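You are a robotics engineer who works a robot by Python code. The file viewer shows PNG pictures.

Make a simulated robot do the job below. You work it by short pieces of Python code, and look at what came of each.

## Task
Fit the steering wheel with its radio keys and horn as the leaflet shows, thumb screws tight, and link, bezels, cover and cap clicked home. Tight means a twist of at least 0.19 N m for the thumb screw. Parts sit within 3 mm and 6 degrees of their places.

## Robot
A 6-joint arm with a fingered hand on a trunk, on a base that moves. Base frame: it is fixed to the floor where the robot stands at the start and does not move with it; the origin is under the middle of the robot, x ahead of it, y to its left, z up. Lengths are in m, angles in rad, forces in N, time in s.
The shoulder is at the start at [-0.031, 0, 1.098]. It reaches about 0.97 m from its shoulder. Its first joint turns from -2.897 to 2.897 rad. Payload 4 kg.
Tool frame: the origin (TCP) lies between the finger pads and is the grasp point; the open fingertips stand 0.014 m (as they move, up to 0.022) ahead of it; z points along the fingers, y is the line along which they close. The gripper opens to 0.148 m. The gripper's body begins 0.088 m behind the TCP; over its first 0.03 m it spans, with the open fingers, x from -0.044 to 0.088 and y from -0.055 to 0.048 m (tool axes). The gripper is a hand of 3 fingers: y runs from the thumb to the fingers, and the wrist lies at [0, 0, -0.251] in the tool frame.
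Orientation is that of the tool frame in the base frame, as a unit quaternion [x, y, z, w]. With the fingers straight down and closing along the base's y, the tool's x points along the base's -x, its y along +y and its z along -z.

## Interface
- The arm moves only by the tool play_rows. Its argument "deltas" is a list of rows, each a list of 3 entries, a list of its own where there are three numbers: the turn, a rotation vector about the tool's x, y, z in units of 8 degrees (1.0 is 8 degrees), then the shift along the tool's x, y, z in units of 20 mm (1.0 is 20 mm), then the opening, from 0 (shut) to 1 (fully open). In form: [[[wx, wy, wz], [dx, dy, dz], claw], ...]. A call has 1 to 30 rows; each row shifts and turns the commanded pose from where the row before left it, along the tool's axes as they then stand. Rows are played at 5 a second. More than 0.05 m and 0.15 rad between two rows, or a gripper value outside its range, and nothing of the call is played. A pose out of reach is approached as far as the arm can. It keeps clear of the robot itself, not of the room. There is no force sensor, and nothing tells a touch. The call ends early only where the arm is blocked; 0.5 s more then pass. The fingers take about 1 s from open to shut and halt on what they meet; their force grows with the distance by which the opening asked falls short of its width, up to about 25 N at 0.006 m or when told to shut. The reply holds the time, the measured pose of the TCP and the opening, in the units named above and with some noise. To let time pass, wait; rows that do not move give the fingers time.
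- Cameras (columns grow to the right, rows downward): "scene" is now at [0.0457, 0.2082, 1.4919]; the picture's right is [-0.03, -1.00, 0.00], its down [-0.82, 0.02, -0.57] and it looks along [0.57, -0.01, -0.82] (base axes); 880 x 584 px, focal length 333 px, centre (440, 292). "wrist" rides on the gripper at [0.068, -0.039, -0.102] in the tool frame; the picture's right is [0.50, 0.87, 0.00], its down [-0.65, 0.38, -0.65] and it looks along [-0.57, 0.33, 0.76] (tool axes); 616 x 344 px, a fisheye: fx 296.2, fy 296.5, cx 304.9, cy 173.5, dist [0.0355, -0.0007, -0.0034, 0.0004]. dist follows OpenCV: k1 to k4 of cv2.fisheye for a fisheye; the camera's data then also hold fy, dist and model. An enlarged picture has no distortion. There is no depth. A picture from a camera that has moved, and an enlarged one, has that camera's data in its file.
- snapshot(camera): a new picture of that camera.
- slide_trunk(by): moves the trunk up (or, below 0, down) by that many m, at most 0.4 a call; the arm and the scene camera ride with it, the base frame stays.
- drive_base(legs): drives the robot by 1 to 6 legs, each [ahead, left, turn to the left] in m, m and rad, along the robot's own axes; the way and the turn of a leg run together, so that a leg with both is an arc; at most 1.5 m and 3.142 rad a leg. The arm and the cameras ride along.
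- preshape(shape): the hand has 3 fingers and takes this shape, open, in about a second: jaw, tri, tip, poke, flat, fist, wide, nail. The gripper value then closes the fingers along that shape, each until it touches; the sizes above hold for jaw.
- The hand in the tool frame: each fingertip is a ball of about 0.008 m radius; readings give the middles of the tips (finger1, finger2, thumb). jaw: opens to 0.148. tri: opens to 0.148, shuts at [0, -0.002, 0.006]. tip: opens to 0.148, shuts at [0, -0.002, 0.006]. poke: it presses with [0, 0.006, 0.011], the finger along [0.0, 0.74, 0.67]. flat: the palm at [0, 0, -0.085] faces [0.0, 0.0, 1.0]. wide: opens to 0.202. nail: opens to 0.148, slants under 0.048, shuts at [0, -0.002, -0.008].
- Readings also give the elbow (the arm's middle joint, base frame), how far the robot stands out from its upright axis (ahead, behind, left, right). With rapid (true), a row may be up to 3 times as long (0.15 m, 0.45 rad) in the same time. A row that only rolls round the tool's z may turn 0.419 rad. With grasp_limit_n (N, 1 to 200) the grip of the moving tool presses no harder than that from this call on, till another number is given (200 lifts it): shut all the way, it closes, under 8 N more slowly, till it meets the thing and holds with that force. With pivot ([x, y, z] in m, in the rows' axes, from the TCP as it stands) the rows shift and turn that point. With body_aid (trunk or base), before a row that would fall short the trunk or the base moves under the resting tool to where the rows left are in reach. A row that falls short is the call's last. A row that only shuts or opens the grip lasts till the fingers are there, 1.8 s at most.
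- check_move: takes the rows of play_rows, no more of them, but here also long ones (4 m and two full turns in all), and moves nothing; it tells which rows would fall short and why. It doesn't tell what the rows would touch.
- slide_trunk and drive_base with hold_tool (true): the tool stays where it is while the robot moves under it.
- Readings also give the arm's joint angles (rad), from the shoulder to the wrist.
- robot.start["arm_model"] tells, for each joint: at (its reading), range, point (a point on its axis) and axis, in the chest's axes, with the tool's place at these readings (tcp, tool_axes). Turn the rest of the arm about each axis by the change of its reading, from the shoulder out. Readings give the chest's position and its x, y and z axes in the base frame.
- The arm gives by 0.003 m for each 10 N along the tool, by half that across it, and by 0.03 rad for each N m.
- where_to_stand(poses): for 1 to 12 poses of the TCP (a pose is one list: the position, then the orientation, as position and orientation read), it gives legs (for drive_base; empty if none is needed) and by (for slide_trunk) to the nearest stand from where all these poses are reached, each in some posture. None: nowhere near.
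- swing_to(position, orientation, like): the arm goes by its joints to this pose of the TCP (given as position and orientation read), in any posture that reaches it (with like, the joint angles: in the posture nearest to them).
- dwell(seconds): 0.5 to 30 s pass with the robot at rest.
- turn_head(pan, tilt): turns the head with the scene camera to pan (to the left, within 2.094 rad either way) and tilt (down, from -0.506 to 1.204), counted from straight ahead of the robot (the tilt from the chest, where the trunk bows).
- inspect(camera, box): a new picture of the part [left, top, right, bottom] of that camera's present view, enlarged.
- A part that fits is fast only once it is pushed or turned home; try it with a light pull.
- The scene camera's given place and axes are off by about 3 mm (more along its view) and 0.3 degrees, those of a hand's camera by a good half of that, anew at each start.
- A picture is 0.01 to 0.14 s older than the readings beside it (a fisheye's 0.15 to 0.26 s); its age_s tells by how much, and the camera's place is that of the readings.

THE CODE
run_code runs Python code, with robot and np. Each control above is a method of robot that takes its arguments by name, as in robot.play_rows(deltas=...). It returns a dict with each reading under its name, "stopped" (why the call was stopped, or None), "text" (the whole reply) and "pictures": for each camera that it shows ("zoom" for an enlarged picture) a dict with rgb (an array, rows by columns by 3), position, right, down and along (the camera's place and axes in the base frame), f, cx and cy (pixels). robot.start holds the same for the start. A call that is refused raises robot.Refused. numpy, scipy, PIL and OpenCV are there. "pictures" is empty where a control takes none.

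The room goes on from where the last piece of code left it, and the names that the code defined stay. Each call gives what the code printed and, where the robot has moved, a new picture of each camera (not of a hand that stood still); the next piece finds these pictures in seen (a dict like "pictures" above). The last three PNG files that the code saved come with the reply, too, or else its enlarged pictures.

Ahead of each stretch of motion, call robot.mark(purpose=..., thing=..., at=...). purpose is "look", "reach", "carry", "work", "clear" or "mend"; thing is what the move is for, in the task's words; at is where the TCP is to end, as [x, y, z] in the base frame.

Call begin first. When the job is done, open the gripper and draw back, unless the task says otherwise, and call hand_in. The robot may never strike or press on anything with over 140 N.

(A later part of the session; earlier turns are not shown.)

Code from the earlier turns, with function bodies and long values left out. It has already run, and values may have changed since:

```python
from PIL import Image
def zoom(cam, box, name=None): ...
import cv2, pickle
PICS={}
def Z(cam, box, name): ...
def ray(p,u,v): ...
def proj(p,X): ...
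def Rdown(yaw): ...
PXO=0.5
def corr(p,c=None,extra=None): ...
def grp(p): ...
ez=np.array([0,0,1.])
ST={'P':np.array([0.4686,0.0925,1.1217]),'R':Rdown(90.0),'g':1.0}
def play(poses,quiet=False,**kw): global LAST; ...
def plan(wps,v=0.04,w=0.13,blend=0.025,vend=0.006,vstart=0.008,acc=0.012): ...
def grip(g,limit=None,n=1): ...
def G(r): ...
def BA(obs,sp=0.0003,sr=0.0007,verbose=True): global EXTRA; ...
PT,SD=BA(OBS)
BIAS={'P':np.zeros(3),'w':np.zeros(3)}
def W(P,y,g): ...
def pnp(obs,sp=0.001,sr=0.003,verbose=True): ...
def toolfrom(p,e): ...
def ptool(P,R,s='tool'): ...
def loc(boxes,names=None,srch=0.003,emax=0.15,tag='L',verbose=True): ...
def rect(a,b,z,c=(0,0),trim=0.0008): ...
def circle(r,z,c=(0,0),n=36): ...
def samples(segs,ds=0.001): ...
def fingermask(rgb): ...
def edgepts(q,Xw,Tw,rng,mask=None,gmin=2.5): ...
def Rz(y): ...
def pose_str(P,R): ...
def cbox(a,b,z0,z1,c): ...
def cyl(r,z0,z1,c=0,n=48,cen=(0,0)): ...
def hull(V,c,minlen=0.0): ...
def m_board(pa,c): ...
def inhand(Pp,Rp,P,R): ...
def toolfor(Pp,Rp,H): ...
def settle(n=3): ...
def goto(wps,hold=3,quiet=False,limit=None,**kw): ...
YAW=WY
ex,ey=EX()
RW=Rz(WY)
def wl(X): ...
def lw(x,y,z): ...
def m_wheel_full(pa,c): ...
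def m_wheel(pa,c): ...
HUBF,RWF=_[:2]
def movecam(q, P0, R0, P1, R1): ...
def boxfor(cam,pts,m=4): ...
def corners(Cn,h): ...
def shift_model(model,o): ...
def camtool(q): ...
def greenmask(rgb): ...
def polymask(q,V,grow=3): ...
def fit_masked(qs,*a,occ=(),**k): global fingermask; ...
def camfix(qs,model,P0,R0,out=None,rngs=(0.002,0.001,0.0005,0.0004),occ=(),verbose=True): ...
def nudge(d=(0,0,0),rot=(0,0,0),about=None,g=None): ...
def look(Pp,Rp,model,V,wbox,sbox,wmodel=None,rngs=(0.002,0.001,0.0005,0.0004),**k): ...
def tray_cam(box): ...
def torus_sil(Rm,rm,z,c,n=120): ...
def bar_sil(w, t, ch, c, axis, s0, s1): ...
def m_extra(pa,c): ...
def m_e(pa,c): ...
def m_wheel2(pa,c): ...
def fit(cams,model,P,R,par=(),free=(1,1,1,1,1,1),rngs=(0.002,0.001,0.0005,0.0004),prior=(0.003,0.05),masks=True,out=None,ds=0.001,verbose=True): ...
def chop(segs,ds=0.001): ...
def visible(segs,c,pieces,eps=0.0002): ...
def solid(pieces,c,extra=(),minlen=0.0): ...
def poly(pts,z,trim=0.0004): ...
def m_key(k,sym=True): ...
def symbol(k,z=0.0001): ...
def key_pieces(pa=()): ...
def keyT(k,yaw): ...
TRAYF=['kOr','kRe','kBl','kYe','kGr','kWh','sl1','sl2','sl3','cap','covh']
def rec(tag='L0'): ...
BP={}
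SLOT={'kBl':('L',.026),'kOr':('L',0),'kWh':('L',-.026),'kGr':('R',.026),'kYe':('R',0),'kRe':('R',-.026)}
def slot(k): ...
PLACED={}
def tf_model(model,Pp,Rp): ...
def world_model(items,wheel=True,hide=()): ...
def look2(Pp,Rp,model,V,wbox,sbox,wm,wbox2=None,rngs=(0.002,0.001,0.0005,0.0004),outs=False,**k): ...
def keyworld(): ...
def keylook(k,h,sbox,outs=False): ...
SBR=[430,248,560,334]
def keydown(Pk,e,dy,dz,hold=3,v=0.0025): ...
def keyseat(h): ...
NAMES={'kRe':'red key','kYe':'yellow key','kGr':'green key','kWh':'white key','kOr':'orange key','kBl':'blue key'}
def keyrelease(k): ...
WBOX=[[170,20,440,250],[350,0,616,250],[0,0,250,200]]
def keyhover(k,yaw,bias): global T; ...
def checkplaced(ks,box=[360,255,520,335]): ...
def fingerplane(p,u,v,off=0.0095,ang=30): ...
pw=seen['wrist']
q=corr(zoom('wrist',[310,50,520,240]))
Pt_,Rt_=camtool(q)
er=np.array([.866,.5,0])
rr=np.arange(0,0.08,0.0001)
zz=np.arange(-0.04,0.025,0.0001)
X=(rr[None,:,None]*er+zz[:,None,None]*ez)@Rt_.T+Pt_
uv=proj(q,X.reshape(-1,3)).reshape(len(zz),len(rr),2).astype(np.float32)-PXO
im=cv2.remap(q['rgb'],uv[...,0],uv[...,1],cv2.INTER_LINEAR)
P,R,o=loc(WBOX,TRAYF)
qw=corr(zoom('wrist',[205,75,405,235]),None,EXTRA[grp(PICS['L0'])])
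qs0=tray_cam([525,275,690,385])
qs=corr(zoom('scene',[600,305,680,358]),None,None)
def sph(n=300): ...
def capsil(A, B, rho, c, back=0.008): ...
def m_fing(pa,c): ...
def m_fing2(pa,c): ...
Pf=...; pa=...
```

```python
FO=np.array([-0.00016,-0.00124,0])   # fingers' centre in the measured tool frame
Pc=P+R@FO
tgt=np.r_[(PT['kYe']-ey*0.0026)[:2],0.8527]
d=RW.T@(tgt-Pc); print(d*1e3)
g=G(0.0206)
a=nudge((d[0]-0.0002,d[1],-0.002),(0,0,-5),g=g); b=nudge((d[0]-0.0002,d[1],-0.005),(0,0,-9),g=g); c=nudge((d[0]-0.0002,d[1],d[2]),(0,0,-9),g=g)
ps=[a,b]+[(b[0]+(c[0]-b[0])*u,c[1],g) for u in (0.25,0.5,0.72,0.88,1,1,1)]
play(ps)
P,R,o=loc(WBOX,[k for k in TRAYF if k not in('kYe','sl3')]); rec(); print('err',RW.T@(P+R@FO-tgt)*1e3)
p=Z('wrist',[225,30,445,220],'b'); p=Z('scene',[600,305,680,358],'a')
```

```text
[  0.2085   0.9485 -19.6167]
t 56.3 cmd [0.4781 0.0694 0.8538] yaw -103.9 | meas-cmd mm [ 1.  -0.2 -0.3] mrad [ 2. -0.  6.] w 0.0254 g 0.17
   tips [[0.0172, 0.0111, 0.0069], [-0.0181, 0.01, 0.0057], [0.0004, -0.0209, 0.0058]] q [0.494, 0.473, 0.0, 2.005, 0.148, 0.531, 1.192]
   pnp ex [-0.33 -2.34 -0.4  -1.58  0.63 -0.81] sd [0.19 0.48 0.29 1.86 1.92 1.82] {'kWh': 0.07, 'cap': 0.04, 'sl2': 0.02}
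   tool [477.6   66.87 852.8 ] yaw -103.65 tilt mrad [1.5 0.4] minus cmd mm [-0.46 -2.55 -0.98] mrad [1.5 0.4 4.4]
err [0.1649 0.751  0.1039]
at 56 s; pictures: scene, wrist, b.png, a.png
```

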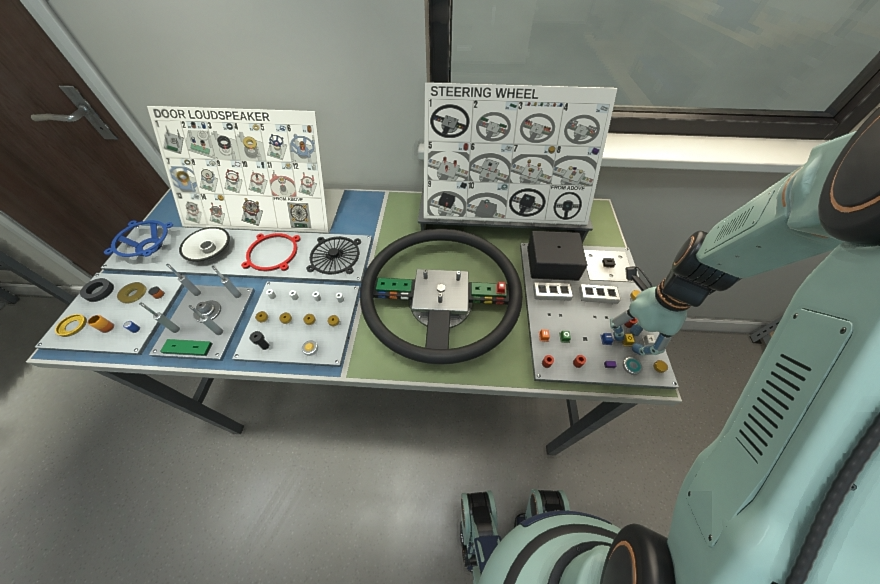

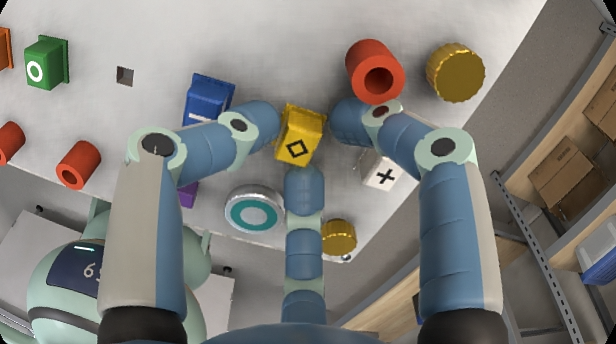

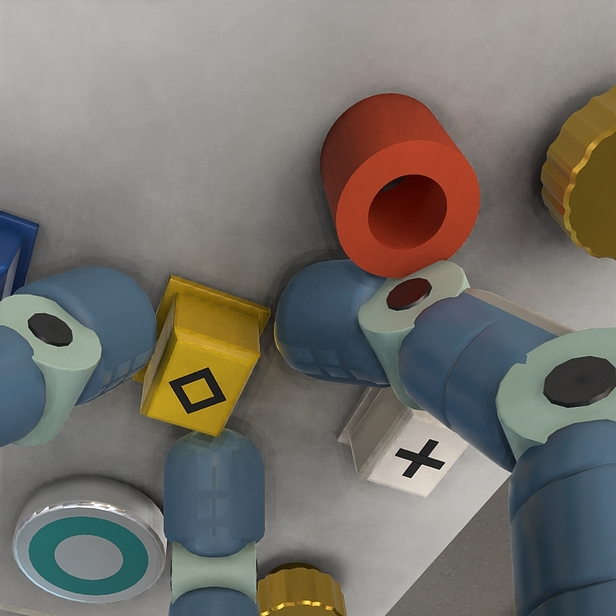

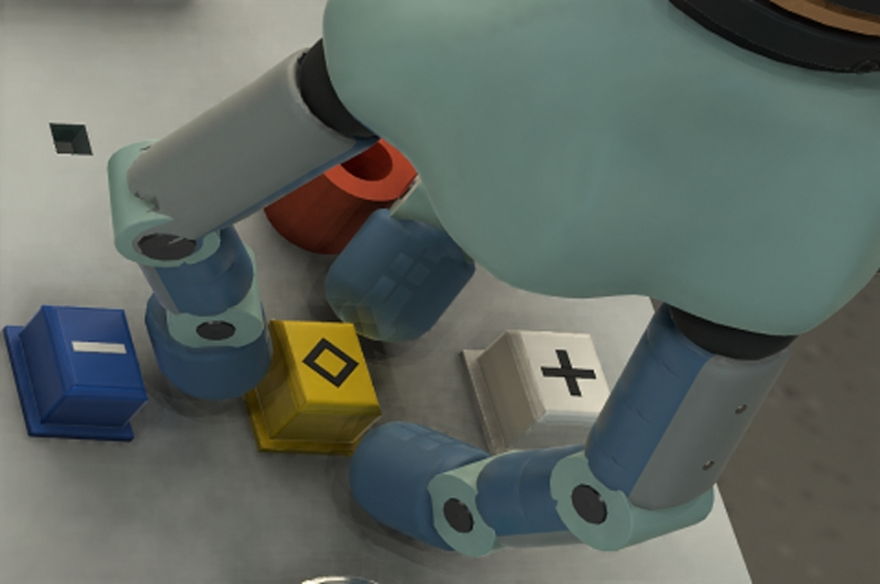

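```python
a=nudge((-0.0002,0,0),(0,0,3),g=G(0.0186)); b=nudge((-0.0003,0,0),(0,0,8.3),g=G(0.0186))
play([a,b,b],quiet=True,grasp_limit_n=6)
grip(0.0,limit=6)
p=Z('wrist',[225,30,445,220],'a')
def keycarry(k,yaw,bias,Hp=(-0.0003,-0.003,0.0038)):
    s=SLOT[k][0]; Rt=Rdown(yaw); Pt=slot(k)+[0,0,0.0161+0.013]-Rt@np.array(Hp)
    BIAS['P']=np.array(bias); BIAS['w']=np.zeros(3)
    robot.mark(purpose='carry',thing=NAMES[k],at=(Pt-[0,0,0.013]).tolist())
    d=Pt-ST['P']; d[2]=0; d/=np.linalg.norm(d)
    ps=plan([nudge((0,0,0.02)),W(np.r_[(ST['P']+0.012*d)[:2],0.948],Rt,0),W(np.r_[(Pt-0.003*d)[:2],0.948],Rt,0),W(Pt,Rt,0)],vstart=0.003,blend=0.025,vend=0.003,acc=0.007)
    play(ps+[ps[-1]]*3)
keycarry('kYe',YAW-90,[-0.0002,-0.0007,-0.0007],(-0.0003,-0.003,0.0042))
Pk,Rk,e,dy,h=keylook('kYe',0.013,SBR)
p=Z('scene',[590,290,690,360],'b')
```

```text
t 57.9 cmd [0.4778 0.0694 0.8538] yaw -95.6 | meas-cmd mm [ 1.2 -0.5 -0.1] mrad [ 2. -0. -2.] w 0.0214 g 0.0
   tips [[0.0137, 0.0088, 0.0053], [-0.0139, 0.0077, 0.0052], [-0.0002, -0.0175, 0.005]] q [0.494, 0.473, 0.0, 2.005, 0.147, 0.531, 1.054]
t 62.0 cmd [0.5899 0.3643 0.9171] yaw -94.9 | meas-cmd mm [-1.   0.2 -1.7] mrad [ 2. -0.  5.] w 0.018 g 0.0
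   tips [[0.0132, 0.0075, 0.0059], [-0.0118, 0.0066, 0.0057], [0.0002, -0.0162, 0.0052]] q [-0.169, 0.456, 0.0, 1.747, -0.035, 0.785, 1.845]
   fit n [243] med res mm 0.115 moved [-0.   0.8  0.  -0.1 -0.5 -0.4] sd [0.12 0.17 0.13 1.   0.74 0.86]  
   tool [589.33 363.95 916.47] yaw -94.62 tilt mrad [-0.2 -1.5] minus cmd mm [-0.59 -0.33 -0.67] mrad [-0.2 -1.5  4.9]
   fit n [395] med res mm 0.087 moved [ 0.3  0.2 -0.2  0.1 -0.2  0. ] sd [0.28 0.28 0.27 0.41 0.39 0.39]  
   fit n [64, 64] med res mm 0.205 moved [  1.3  -1.2  -1.9  42.5 -11.2 118.2] sd [ 0.08  0.08  0.09  8.76 12.44  9.65]  
   part P [590.98 365.36 910.37] yaw 2.01  z-axis lean (along ex,ey) deg [-0.07 -2.62] wheel frame [   1.09 -108.4    37.07]
   stem off mm [ 1.42 -0.11] base height 11.13 dyaw 6.77 in hand [ 1.52 -1.54  6.1 ]
at 62 s; pictures: scene, wrist, a.png, c.png, b.png
```

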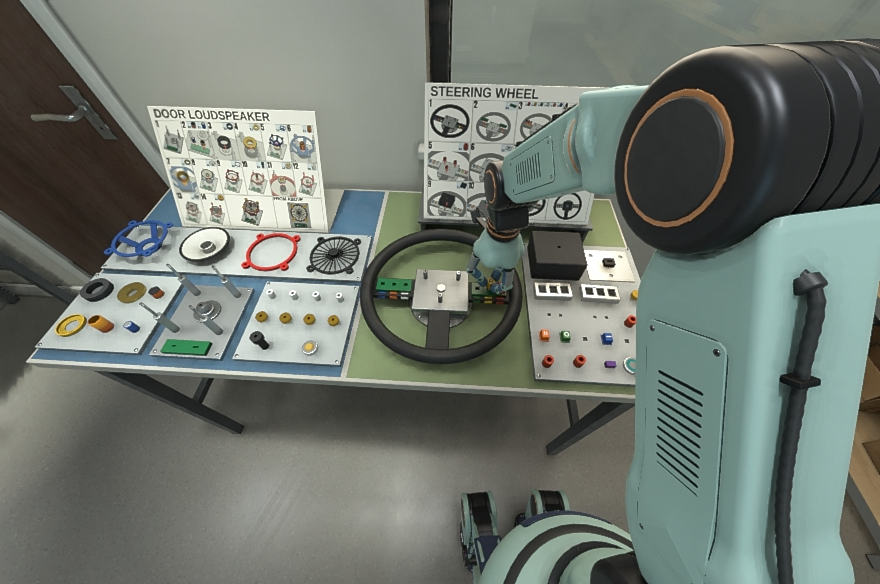

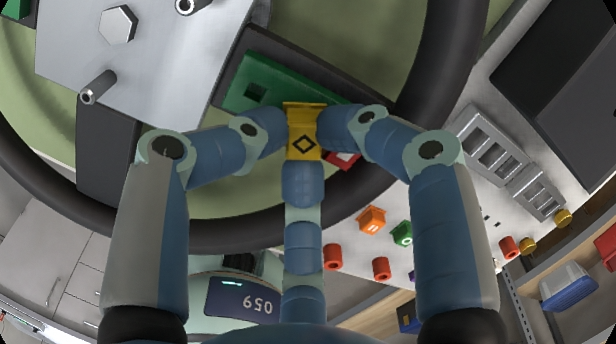

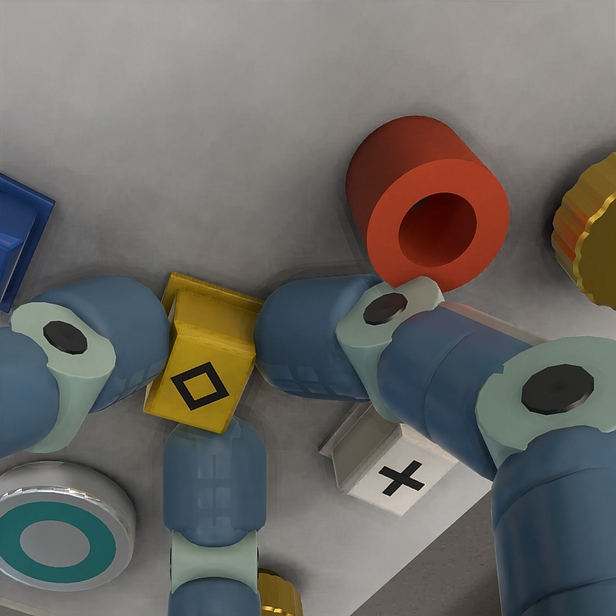

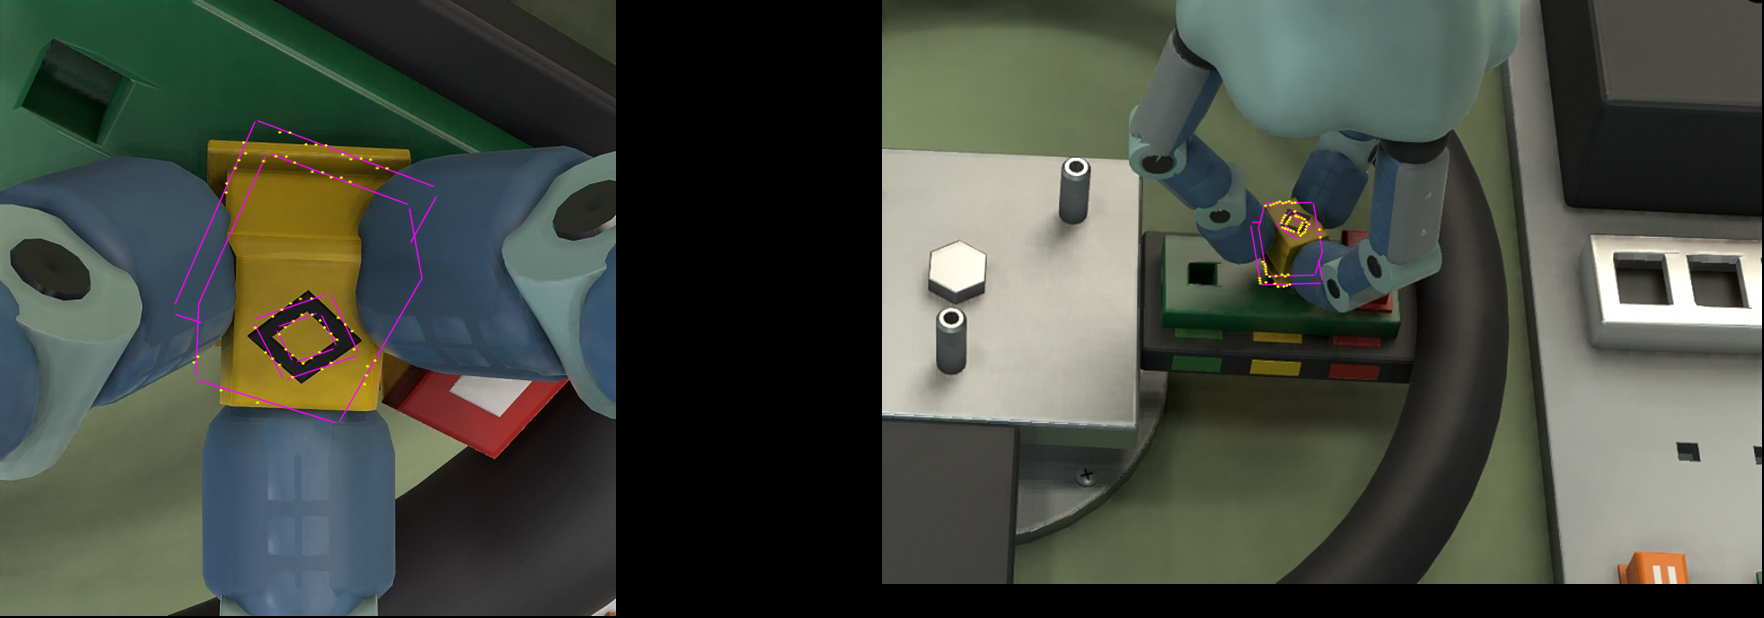

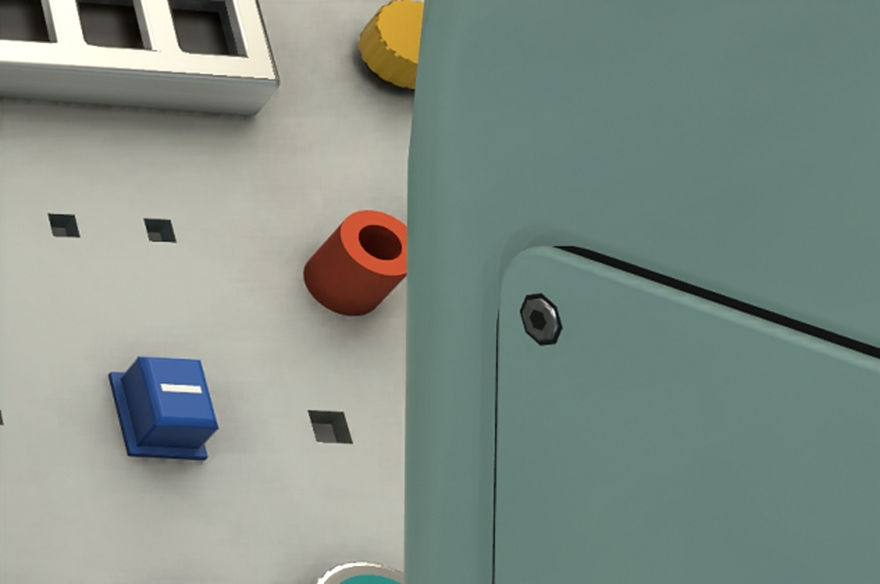

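```python
def keylook(k,h,sbox,outs=False,target=None,yaw0=0,start=None):
    tg=slot(k) if target is None else target; Rb=BP[SLOT[k][0]][1]
    P0,R0=(tg+[0,0,0.0161+h],Rz(yaw0)@Rb) if start is None else start
    Pk,Rk,P,R,qw,qs=look2(P0,R0,m_key(k),np.vstack(key_pieces()),[120,0,490,260],sbox,keyworld(),wbox2=[240,70,380,205],outs=outs,rngs=(0.003,0.002,0.001,0.0005,0.0004))
    tip=Pk+Rk@[0,0,-0.022]; e=RW.T@(tip-tg); dy=np.degrees(np.arctan2(Rk[1,0],Rk[0,0])-np.arctan2(Rb[1,0],Rb[0,0]))
    global HK,TOOL; HK=inhand(Pk,Rk,P,R); TOOL=(P,R)
    print('   stem off mm',(e[:2]*1e3).round(2),'base height',round((Pk[2]-0.0161-tg[2])*1e3,2),'dyaw %.2f'%dy,'in hand',(HK[0]*1e3).round(2))
    return Pk,Rk,e,dy,Pk[2]-0.0161-tg[2]
Pk,Rk,e,dy,h=keylook('kYe',0.012,SBR,yaw0=27)
```

```text
fit n [242] med res mm 0.117 moved [-0.   0.8  0.  -0.  -0.5 -0.2] sd [0.12 0.17 0.12 1.01 0.74 0.86]  
   tool [589.34 363.97 916.48] yaw -94.63 tilt mrad [-0.3 -1.4] minus cmd mm [-0.58 -0.31 -0.65] mrad [-0.3 -1.4  4.7]
   fit n [392] med res mm 0.085 moved [ 0.3  0.2 -0.2  0.1 -0.2  0. ] sd [0.28 0.28 0.27 0.41 0.39 0.39]  
   fit n [111, 74] med res mm 0.091 moved [  2.   -0.6   0.5 -10.6 -23.6  17.9] sd [0.06 0.07 0.08 7.9  7.62 5.94]  
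   part P [591.73 366.01 911.7 ] yaw 23.28  z-axis lean (along ex,ey) deg [-1.16  0.45] wheel frame [   1.78 -107.69   38.41]
   stem off mm [ 2.53 -0.58] base height 12.46 dyaw 28.03 in hand [ 2.21 -2.23  4.79]
at 62 s; pictures: c.png
```

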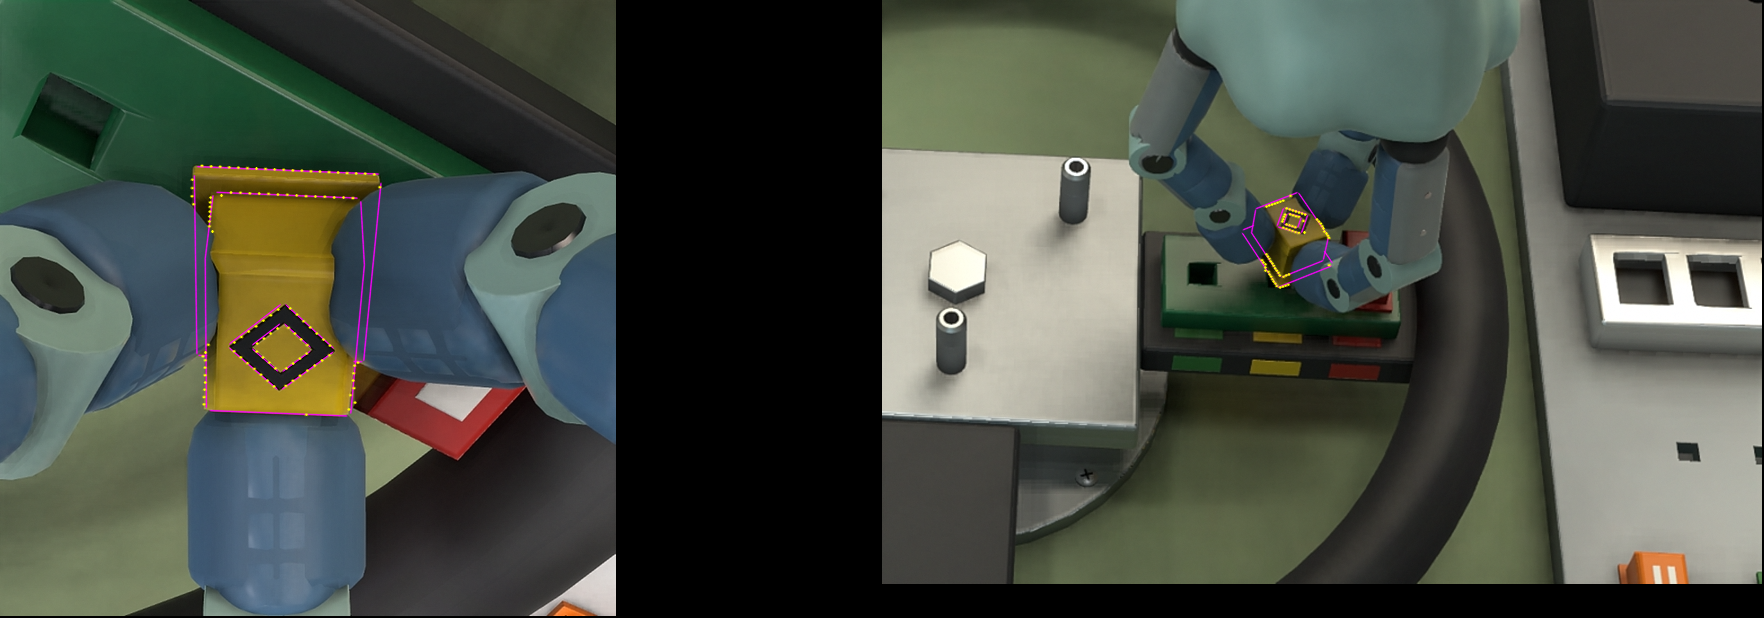

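```python
robot.mark(purpose='mend',thing='yellow key',at=(slot('kGr')+[0,0,0.02]).tolist())
tg=slot('kGr'); tip=Pk+Rk@[0,0,-0.022]; d=RW.T@(tg-tip)
goto([nudge((d[0],d[1],0.0),(0,0,-dy),about=Pk)],v=0.012,w=0.12,vend=0.004)
Pk,Rk,e,dy,h=keylook('kYe',0.012,SBR,target=tg)
```

```text
t 63.9 cmd [0.589  0.392  0.9171] yaw -122.9 | meas-cmd mm [ 0.5 -0.  -1.7] mrad [0. 0. 3.] w 0.018 g 0.0
   tips [[0.0132, 0.0075, 0.0059], [-0.0118, 0.0066, 0.0057], [0.0002, -0.0162, 0.0052]] q [-0.223, 0.469, 0.0, 1.724, -0.049, 0.798, 2.398]
   fit n [268] med res mm 0.117 moved [ 0.2  1.6 -0.9  0.6  0.  -1.9] sd [0.1  0.15 0.14 0.72 0.69 0.79]  
   tool [588.6  391.43 916.39] yaw -122.71 tilt mrad [-2.6  1.2] minus cmd mm [-0.4  -0.6  -0.75] mrad [-2.6  1.2  3.9]
   fit n [531] med res mm 0.113 moved [ 0.2  0.2 -0.1  0.4 -0.3 -0.3] sd [0.27 0.28 0.27 0.42 0.39 0.39]  
   fit n [114, 51] med res mm 0.105 moved [  0.5  -0.3   1.2 -54.    8.2   5.2] sd [0.09 0.06 0.1  5.69 8.71 6.63]  
   part P [592.37 392.18 912.5 ] yaw -4.48  z-axis lean (along ex,ey) deg [0.4  2.98] wheel frame [  0.19 -81.56  39.21]
   stem off mm [ 0.4  -1.42] base height 13.2 dyaw 0.28 in hand [ 2.76 -2.67  3.88]
at 64 s; pictures: scene, wrist, c.png
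```

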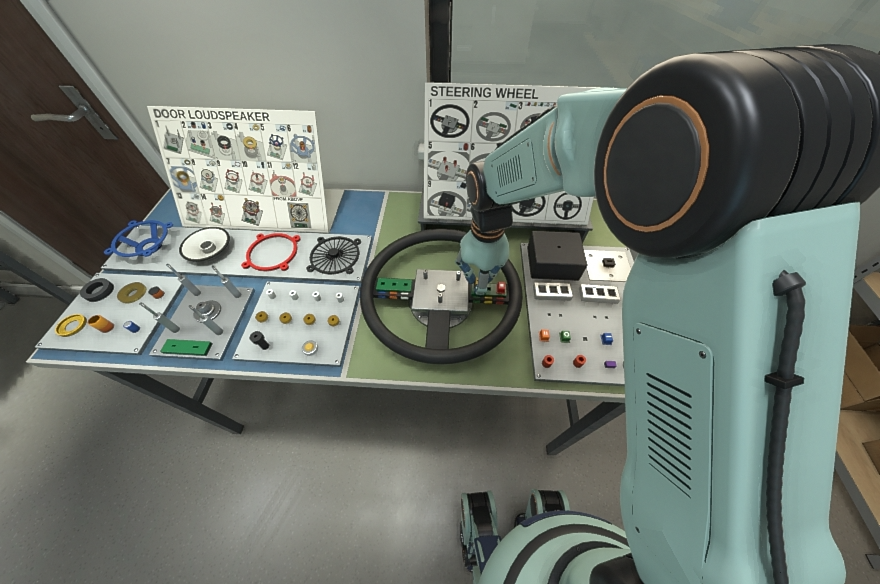

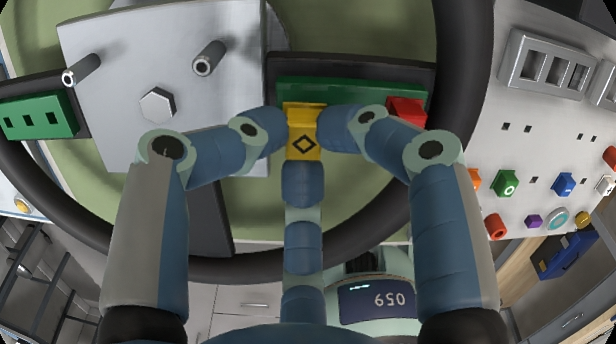

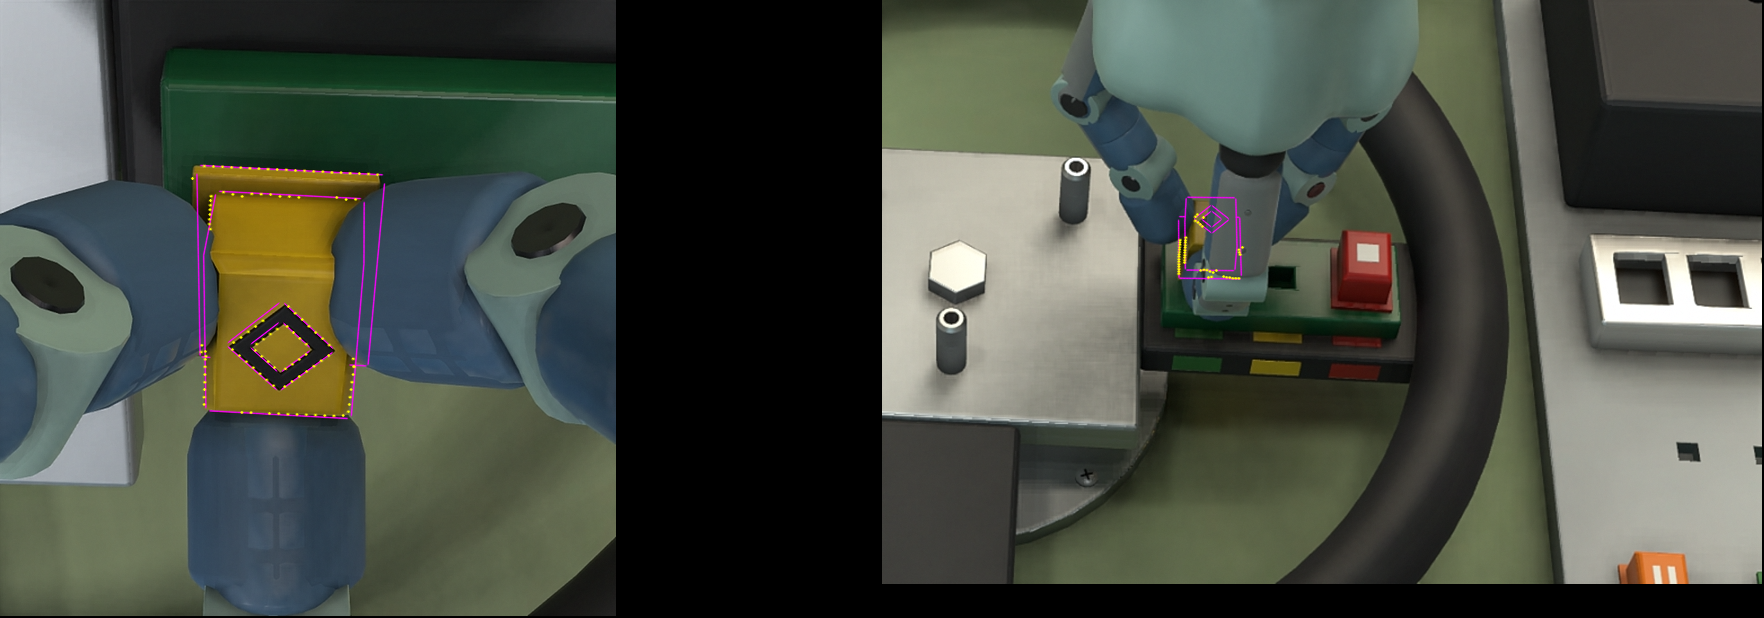

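```python
def refit_board(s,sbox,occ=()):
    qw,=camfix([corr(zoom('wrist',[120,0,490,260]))],m_wheel2,HUBF,RWF,occ=occ,rngs=(0.003,0.002,0.001,0.0005,0.0004))
    qs,=camfix([corr(zoom('scene',sbox))],m_wheel2,HUBF,RWF,occ=occ)
    oc=list(occ)+[V@Rp.T+Pp for Pp,Rp,m in PLACED.values() for V in key_pieces()]
    Pb,Rb,_=fit_masked([qw,qs],m_board,*BP[s],free=(1,1,0,0,0,1),rngs=(0.0015,0.001,0.0005,0.0004),occ=oc,out='a.png'); print(s,pose_str(Pb,Rb),(wl(Pb)*1e3).round(2),'was',(wl(BP[s][0])*1e3).round(2))
    return Pb,Rb,qw,qs
Pb,Rb,qw,qs=refit_board('R',SBR,[np.vstack(key_pieces())@Rk.T+Pk])
P,R=camtool(qw); ptool(P,R)
q2=corr(zoom('wrist',[240,70,380,205])); q2.update({k_:qw[k_] for k_ in ('position','right','down','along')})
Pk,Rk,_=fit([q2],m_key('kYe'),P+R@np.array([2.21,-2.23,4.79])*1e-3,Rz(-4.7),free=(1,1,0,1,1,1),rngs=(0.001,0.0005,0.0004),out='c.png',prior=(0.002,0.03)); print(pose_str(Pk,Rk))
tg=Pb+Rb@[0,.026,0]; e=RW.T@(Pk+Rk@[0,0,-0.022]-tg); print(e*1e3, RW.T@(Pk-tg)*1e3)
```

```text
fit n [104] med res mm 0.177 moved [-0.3  1.7 -1.   0.4 -0.7 -0.4] sd [0.15 0.15 0.13 0.74 0.67 1.18]  
   fit n [212] med res mm 0.045 moved [ 0.1  0.2 -0.  -0.  -0.2  0.4] sd [0.27 0.28 0.28 0.41 0.39 0.4 ]  
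   fit n [104, 195] med res mm 0.127 moved [ 0.2 -0.1  0.   0.   0.  -4. ] sd [0.03 0.04 1.33]  
R P [589.91 366.5  883.14] yaw -4.98  z-axis lean (along ex,ey) deg [ 0.2  -0.14] [  -0.07 -107.36    9.84] was [  -0.31 -107.28    9.84]
   tool [589.05 391.4  916.54] yaw -122.79 tilt mrad [-2.3  1.9] minus cmd mm [ 0.05 -0.64 -0.6 ] mrad [-2.3  1.9  2.4]
   fit n [122] med res mm 0.048 moved [ -0.1  -0.    0.   16.1 -19.4 -27.8] sd [ 0.06  0.06 10.54  7.95  8.11]  
P [592.01 392.01 911.74] yaw -6.30  z-axis lean (along ex,ey) deg [-1.04 -1.  ]
[ 0.274  -0.0125  6.5429] [-0.1254 -0.3964 28.5359]
at 64 s; pictures: a.png, c.png
```

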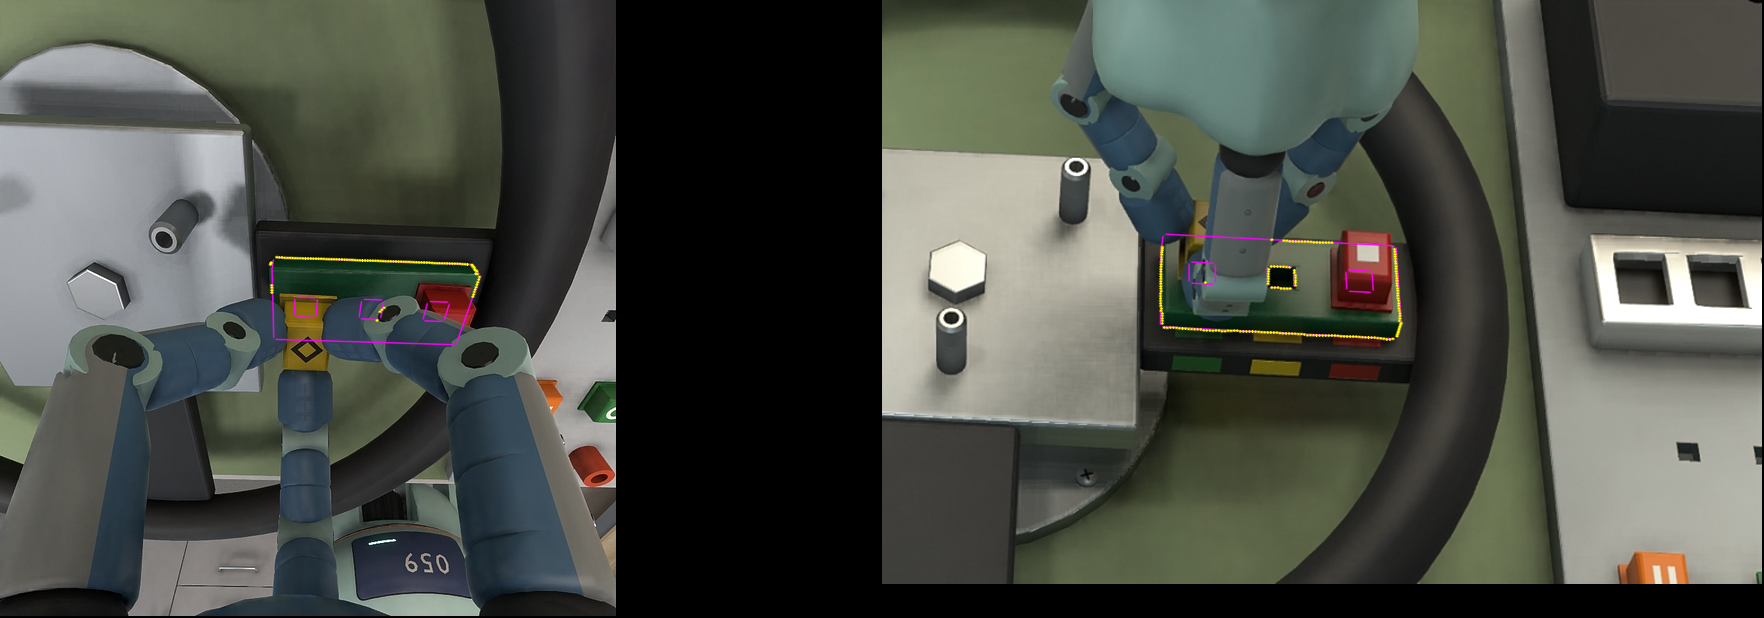

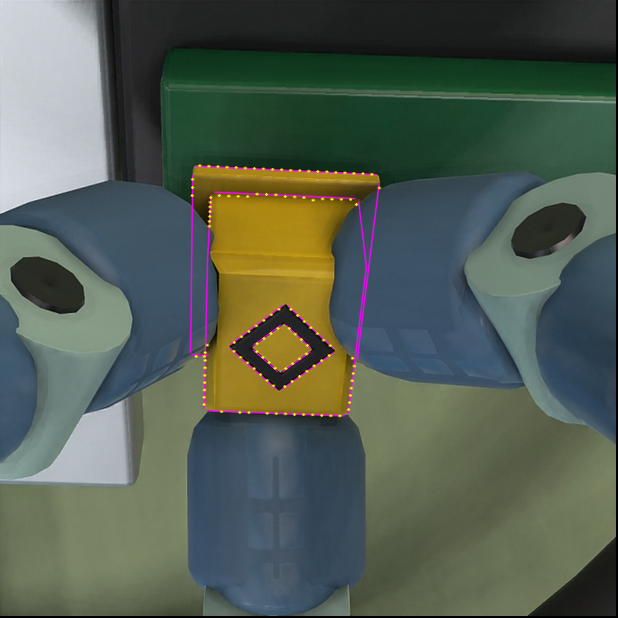

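```python
BP['R']=(Pb,Rb)
keydown(Pk,np.array([0.0001,-0.0002,0]),-0.7,0.0124)
def keylook_w(k,tg,H):
    qw=corr(zoom('wrist',[120,0,490,260])); P,R=camtool(qw); occ=[np.vstack(key_pieces())@(R@H[1]).T+P+R@H[0]]
    qw,=camfix([qw],keyworld(),HUBF,RWF,occ=occ,rngs=(0.003,0.002,0.001,0.0005,0.0004)); P,R=camtool(qw); ptool(P,R)
    q2=corr(zoom('wrist',[240,70,380,205])); q2.update({k_:qw[k_] for k_ in ('position','right','down','along')})
    Pk,Rk,_=fit([q2],m_key(k),P+R@H[0],R@H[1],free=(1,1,0,1,1,1),rngs=(0.0015,0.001,0.0005,0.0004),out='c.png',prior=(0.002,0.05)); print('  ',pose_str(Pk,Rk),'rel',(RW.T@(Pk-tg-[0,0,.0161])*1e3).round(2))
    return Pk,Rk,P,R
HK=inhand(Pk,Rk,P,R)
Pk,Rk,P,R=keylook_w('kYe',tg,HK)
```

```text
t 65.8 cmd [0.5889 0.3922 0.9047] yaw -122.2 | meas-cmd mm [ 0.2  0.8 -1.5] mrad [ 0.  0. -1.] w 0.0186 g 0.0
   tips [[0.0132, 0.0075, 0.0059], [-0.0126, 0.0056, 0.0049], [0.0002, -0.0148, 0.0055]] q [-0.223, 0.489, 0.0, 1.731, -0.049, 0.771, 2.391]
   fit n [246] med res mm 0.102 moved [-0.4  1.3 -1.1  1.5 -0.3 -0.1] sd [0.09 0.15 0.14 0.83 0.67 0.77]  
   tool [588.85 391.99 904.47] yaw -122.34 tilt mrad [-0.   1.2] minus cmd mm [-0.07 -0.22 -0.27] mrad [-0.   1.2 -1.8]
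   fit n [120] med res mm 0.057 moved [-0.2 -0.2  0.  27.2  2.2 11.3] sd [0.06 0.06 7.13 8.12 5.54]  
   P [591.62 392.45 899.67] yaw -5.22  z-axis lean (along ex,ey) deg [-0.78 -2.7 ] rel [-0.55  0.    0.37]
at 66 s; pictures: scene, wrist, c.png
```

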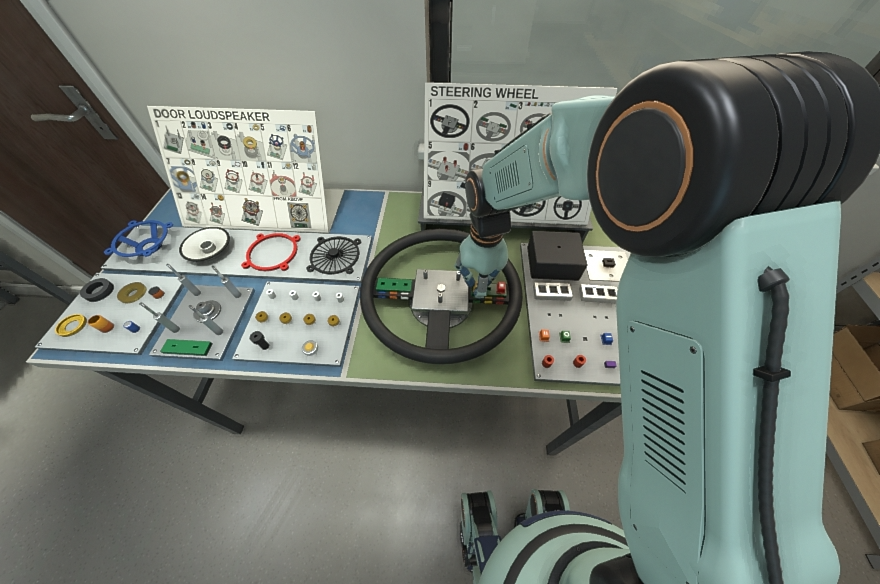

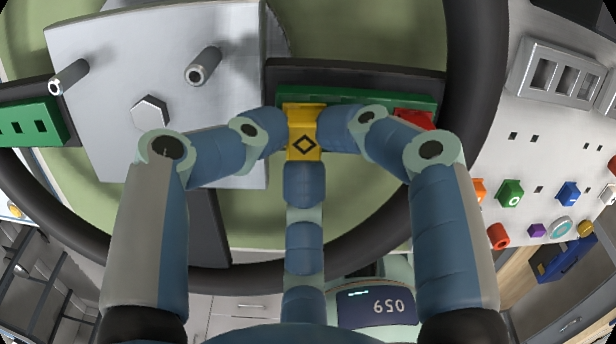

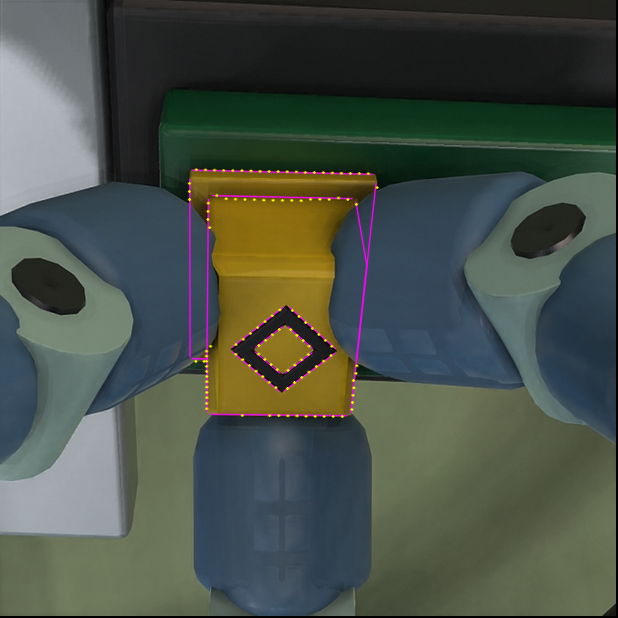

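```python
play([(ST['P'],ST['R'],G(0.025))],quiet=True)
CY=0.0045
tgt=tg+ey*CY+[0,0,0.0161+0.0036]; Rn=Rdown(YAW-90)
Pn=tgt-Rn@FO-(P-ST['P'])
goto([(Pn,Rn,G(0.025))],v=0.012,w=0.12,vend=0.004)
def wheel_tool():
    qw,=camfix([corr(zoom('wrist',[120,0,490,260]))],keyworld(),HUBF,RWF,rngs=(0.003,0.002,0.001,0.0005,0.0004),occ=[np.vstack(key_pieces())@RW.T+tg+[0,0,.0161]]); P,R=camtool(qw); ptool(P,R); return P,R,qw
P,R,qw=wheel_tool(); print('err',RW.T@(P+R@FO-tgt)*1e3)
Pk,Rk,e,dy,h=keylook('kYe',0.0,SBR,target=tg)
```

```text
t 68.5 cmd [0.5927 0.3958 0.9032] yaw -94.9 | meas-cmd mm [-0.1  1.4 -1.9] mrad [ 0.  0. -5.] w 0.0328 g 0.23
   tips [[0.021, 0.0124, 0.0063], [-0.0208, 0.0122, 0.0059], [0.0001, -0.0253, 0.0053]] q [-0.229, 0.501, 0.0, 1.714, -0.052, 0.778, 1.923]
   fit n [317] med res mm 0.164 moved [-1.   2.1 -0.2  0.5 -2.  -3.3] sd [0.12 0.15 0.14 0.97 0.7  0.83]  
   tool [592.84 396.01 902.88] yaw -94.93 tilt mrad [-2.7  2.1] minus cmd mm [ 0.16  0.16 -0.3 ] mrad [-2.7  2.1 -0.4]
err [ 0.1993  0.3926 -0.029 ]
   fit n [313] med res mm 0.166 moved [-1.   2.1 -0.3  0.4 -2.  -3.2] sd [0.12 0.15 0.14 0.97 0.68 0.8 ]  
   tool [592.83 396.   902.89] yaw -94.93 tilt mrad [-2.5  2.1] minus cmd mm [ 0.16  0.15 -0.28] mrad [-2.5  2.1 -0.6]
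   fit n [442] med res mm 0.117 moved [ 0.2  0.2 -0.1  0.3 -0.2 -0.1] sd [0.28 0.28 0.28 0.42 0.39 0.39]  
   fit n [180, 116] med res mm 0.056 moved [  0.2   0.9  -0.2   1.2 -16.8 -34.4] sd [0.06 0.05 0.05 4.79 7.28 4.7 ]  
   part P [592.4  393.26 899.08] yaw -6.96  z-axis lean (along ex,ey) deg [-0.76 -0.28] wheel frame [  0.13 -80.49  25.79]
   stem off mm [0.45 0.98] base height -0.22 dyaw -1.97 in hand [-0.19  2.76  3.81]
at 69 s; pictures: scene, wrist, c.png
```

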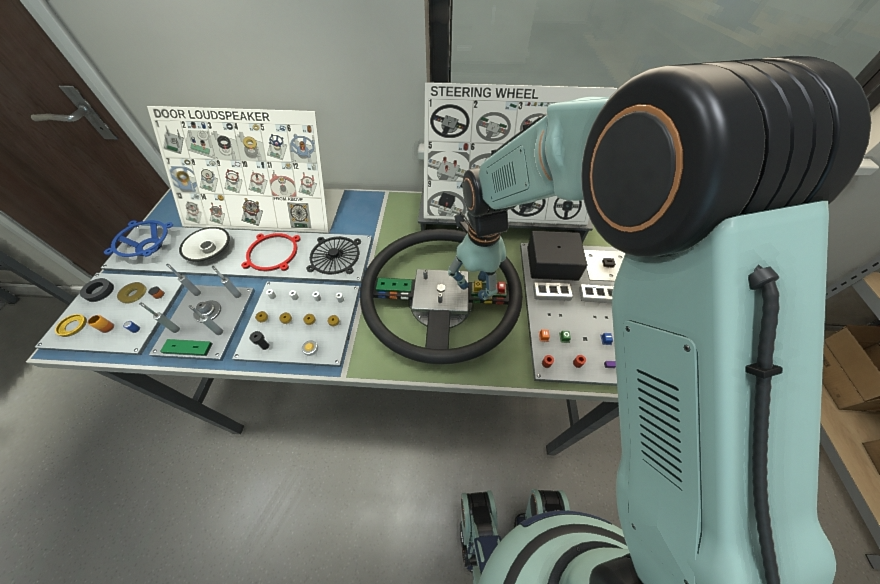

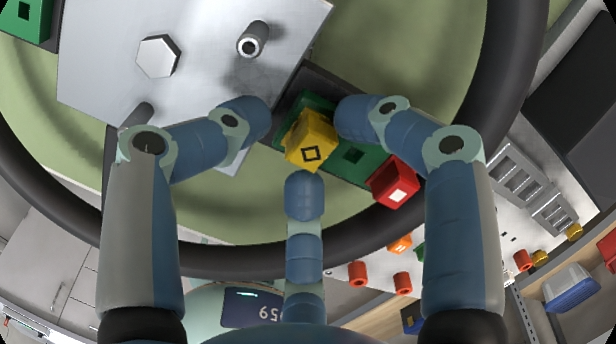

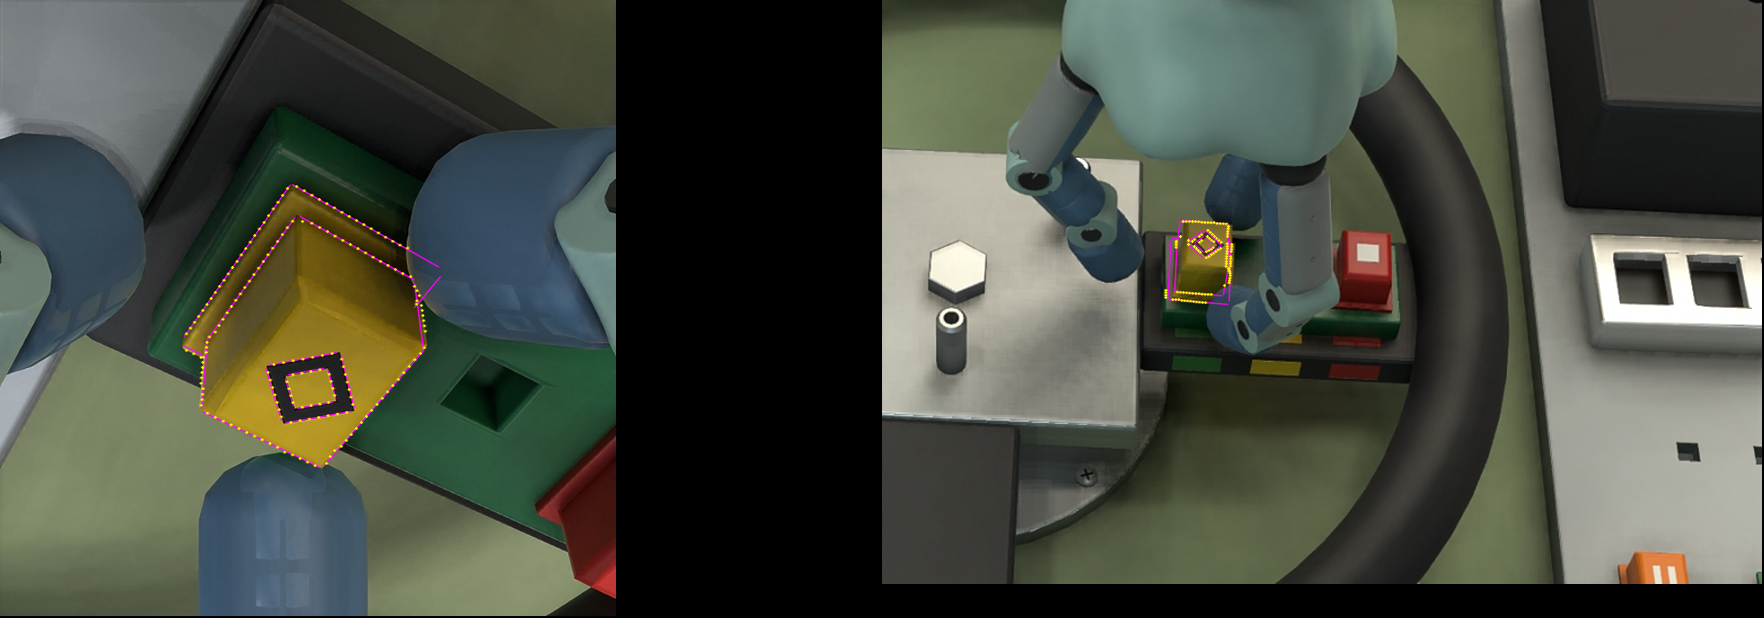

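```python
grip(0.0,limit=6)
p=Z('wrist',[240,70,380,205],'b')
robot.mark(purpose='carry',thing='yellow key',at=(slot('kYe')+[0,0.003,0.02]).tolist())
goto([nudge((0,0,0.016)),nudge((0,-0.0265,0.016)),nudge((0,-0.0265,0.013))],v=0.008,vstart=0.003,vend=0.003,acc=0.003,blend=0.004)
Pk,Rk,e,dy,h=keylook('kYe',0.013,SBR)
Pb,Rb,qw,qs=refit_board('R',SBR,[np.vstack(key_pieces())@Rk.T+Pk])
```

```text
t 70.0 cmd [0.5927 0.3958 0.9032] yaw -94.9 | meas-cmd mm [-0.2  1.4 -1.9] mrad [ 0.  0. -5.] w 0.0137 g 0.0
   tips [[0.0157, 0.0079, 0.006], [-0.0153, 0.0084, 0.006], [0.0003, -0.0105, 0.0051]] q [-0.229, 0.501, 0.0, 1.714, -0.052, 0.778, 1.923]
t 72.3 cmd [0.5904 0.3694 0.9162] yaw -94.9 | meas-cmd mm [-0.9 -0.3 -0.8] mrad [ 0.  0. -5.] w 0.0136 g 0.0
   tips [[0.0155, 0.0083, 0.0062], [-0.0153, 0.0084, 0.006], [0.0001, -0.0102, 0.004]] q [-0.18, 0.463, 0.0, 1.738, -0.04, 0.791, 1.866]
   fit n [243] med res mm 0.102 moved [ 0.2  0.9 -0.3  0.5 -0.9  0.3] sd [0.12 0.16 0.12 0.98 0.78 0.79]  
   tool [590.4  368.63 916.21] yaw -95.12 tilt mrad [-1.9  2.4] minus cmd mm [-0.02 -0.81  0.04] mrad [-1.9  2.3 -3.9]
   fit n [393] med res mm 0.090 moved [ 0.1  0.3 -0.1 -0.  -0.2  0.2] sd [0.28 0.28 0.27 0.41 0.39 0.38]  
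   fit n [96, 84] med res mm 0.071 moved [ -0.5  -1.5   0.5  61.7 -20.6 -19.6] sd [0.05 0.05 0.06 8.05 9.85 9.84]  
   part P [589.4  365.02 912.76] yaw -6.12  z-axis lean (along ex,ey) deg [-0.71 -3.76] wheel frame [  -0.45 -108.88   39.47]
   stem off mm [-0.11 -0.07] base height 13.52 dyaw -1.14 in hand [-0.66  3.68  3.46]
   fit n [82] med res mm 0.256 moved [ 0.3  0.9 -0.3  0.1 -0.8 -0.3] sd [0.18 0.18 0.15 1.06 0.8  1.18]  
   fit n [192] med res mm 0.055 moved [ 0.1  0.3 -0.  -0.  -0.2  0.3] sd [0.28 0.28 0.28 0.42 0.39 0.42]  
   fit n [124, 185] med res mm 0.095 moved [-0.   0.   0.   0.   0.   4.1] sd [0.03 0.03 1.28]  
R P [589.87 366.53 883.14] yaw -4.75  z-axis lean (along ex,ey) deg [ 0.2  -0.14] [  -0.11 -107.33    9.84] was [  -0.07 -107.36    9.84]
at 72 s; pictures: scene, wrist, b.png, c.png, a.png
```

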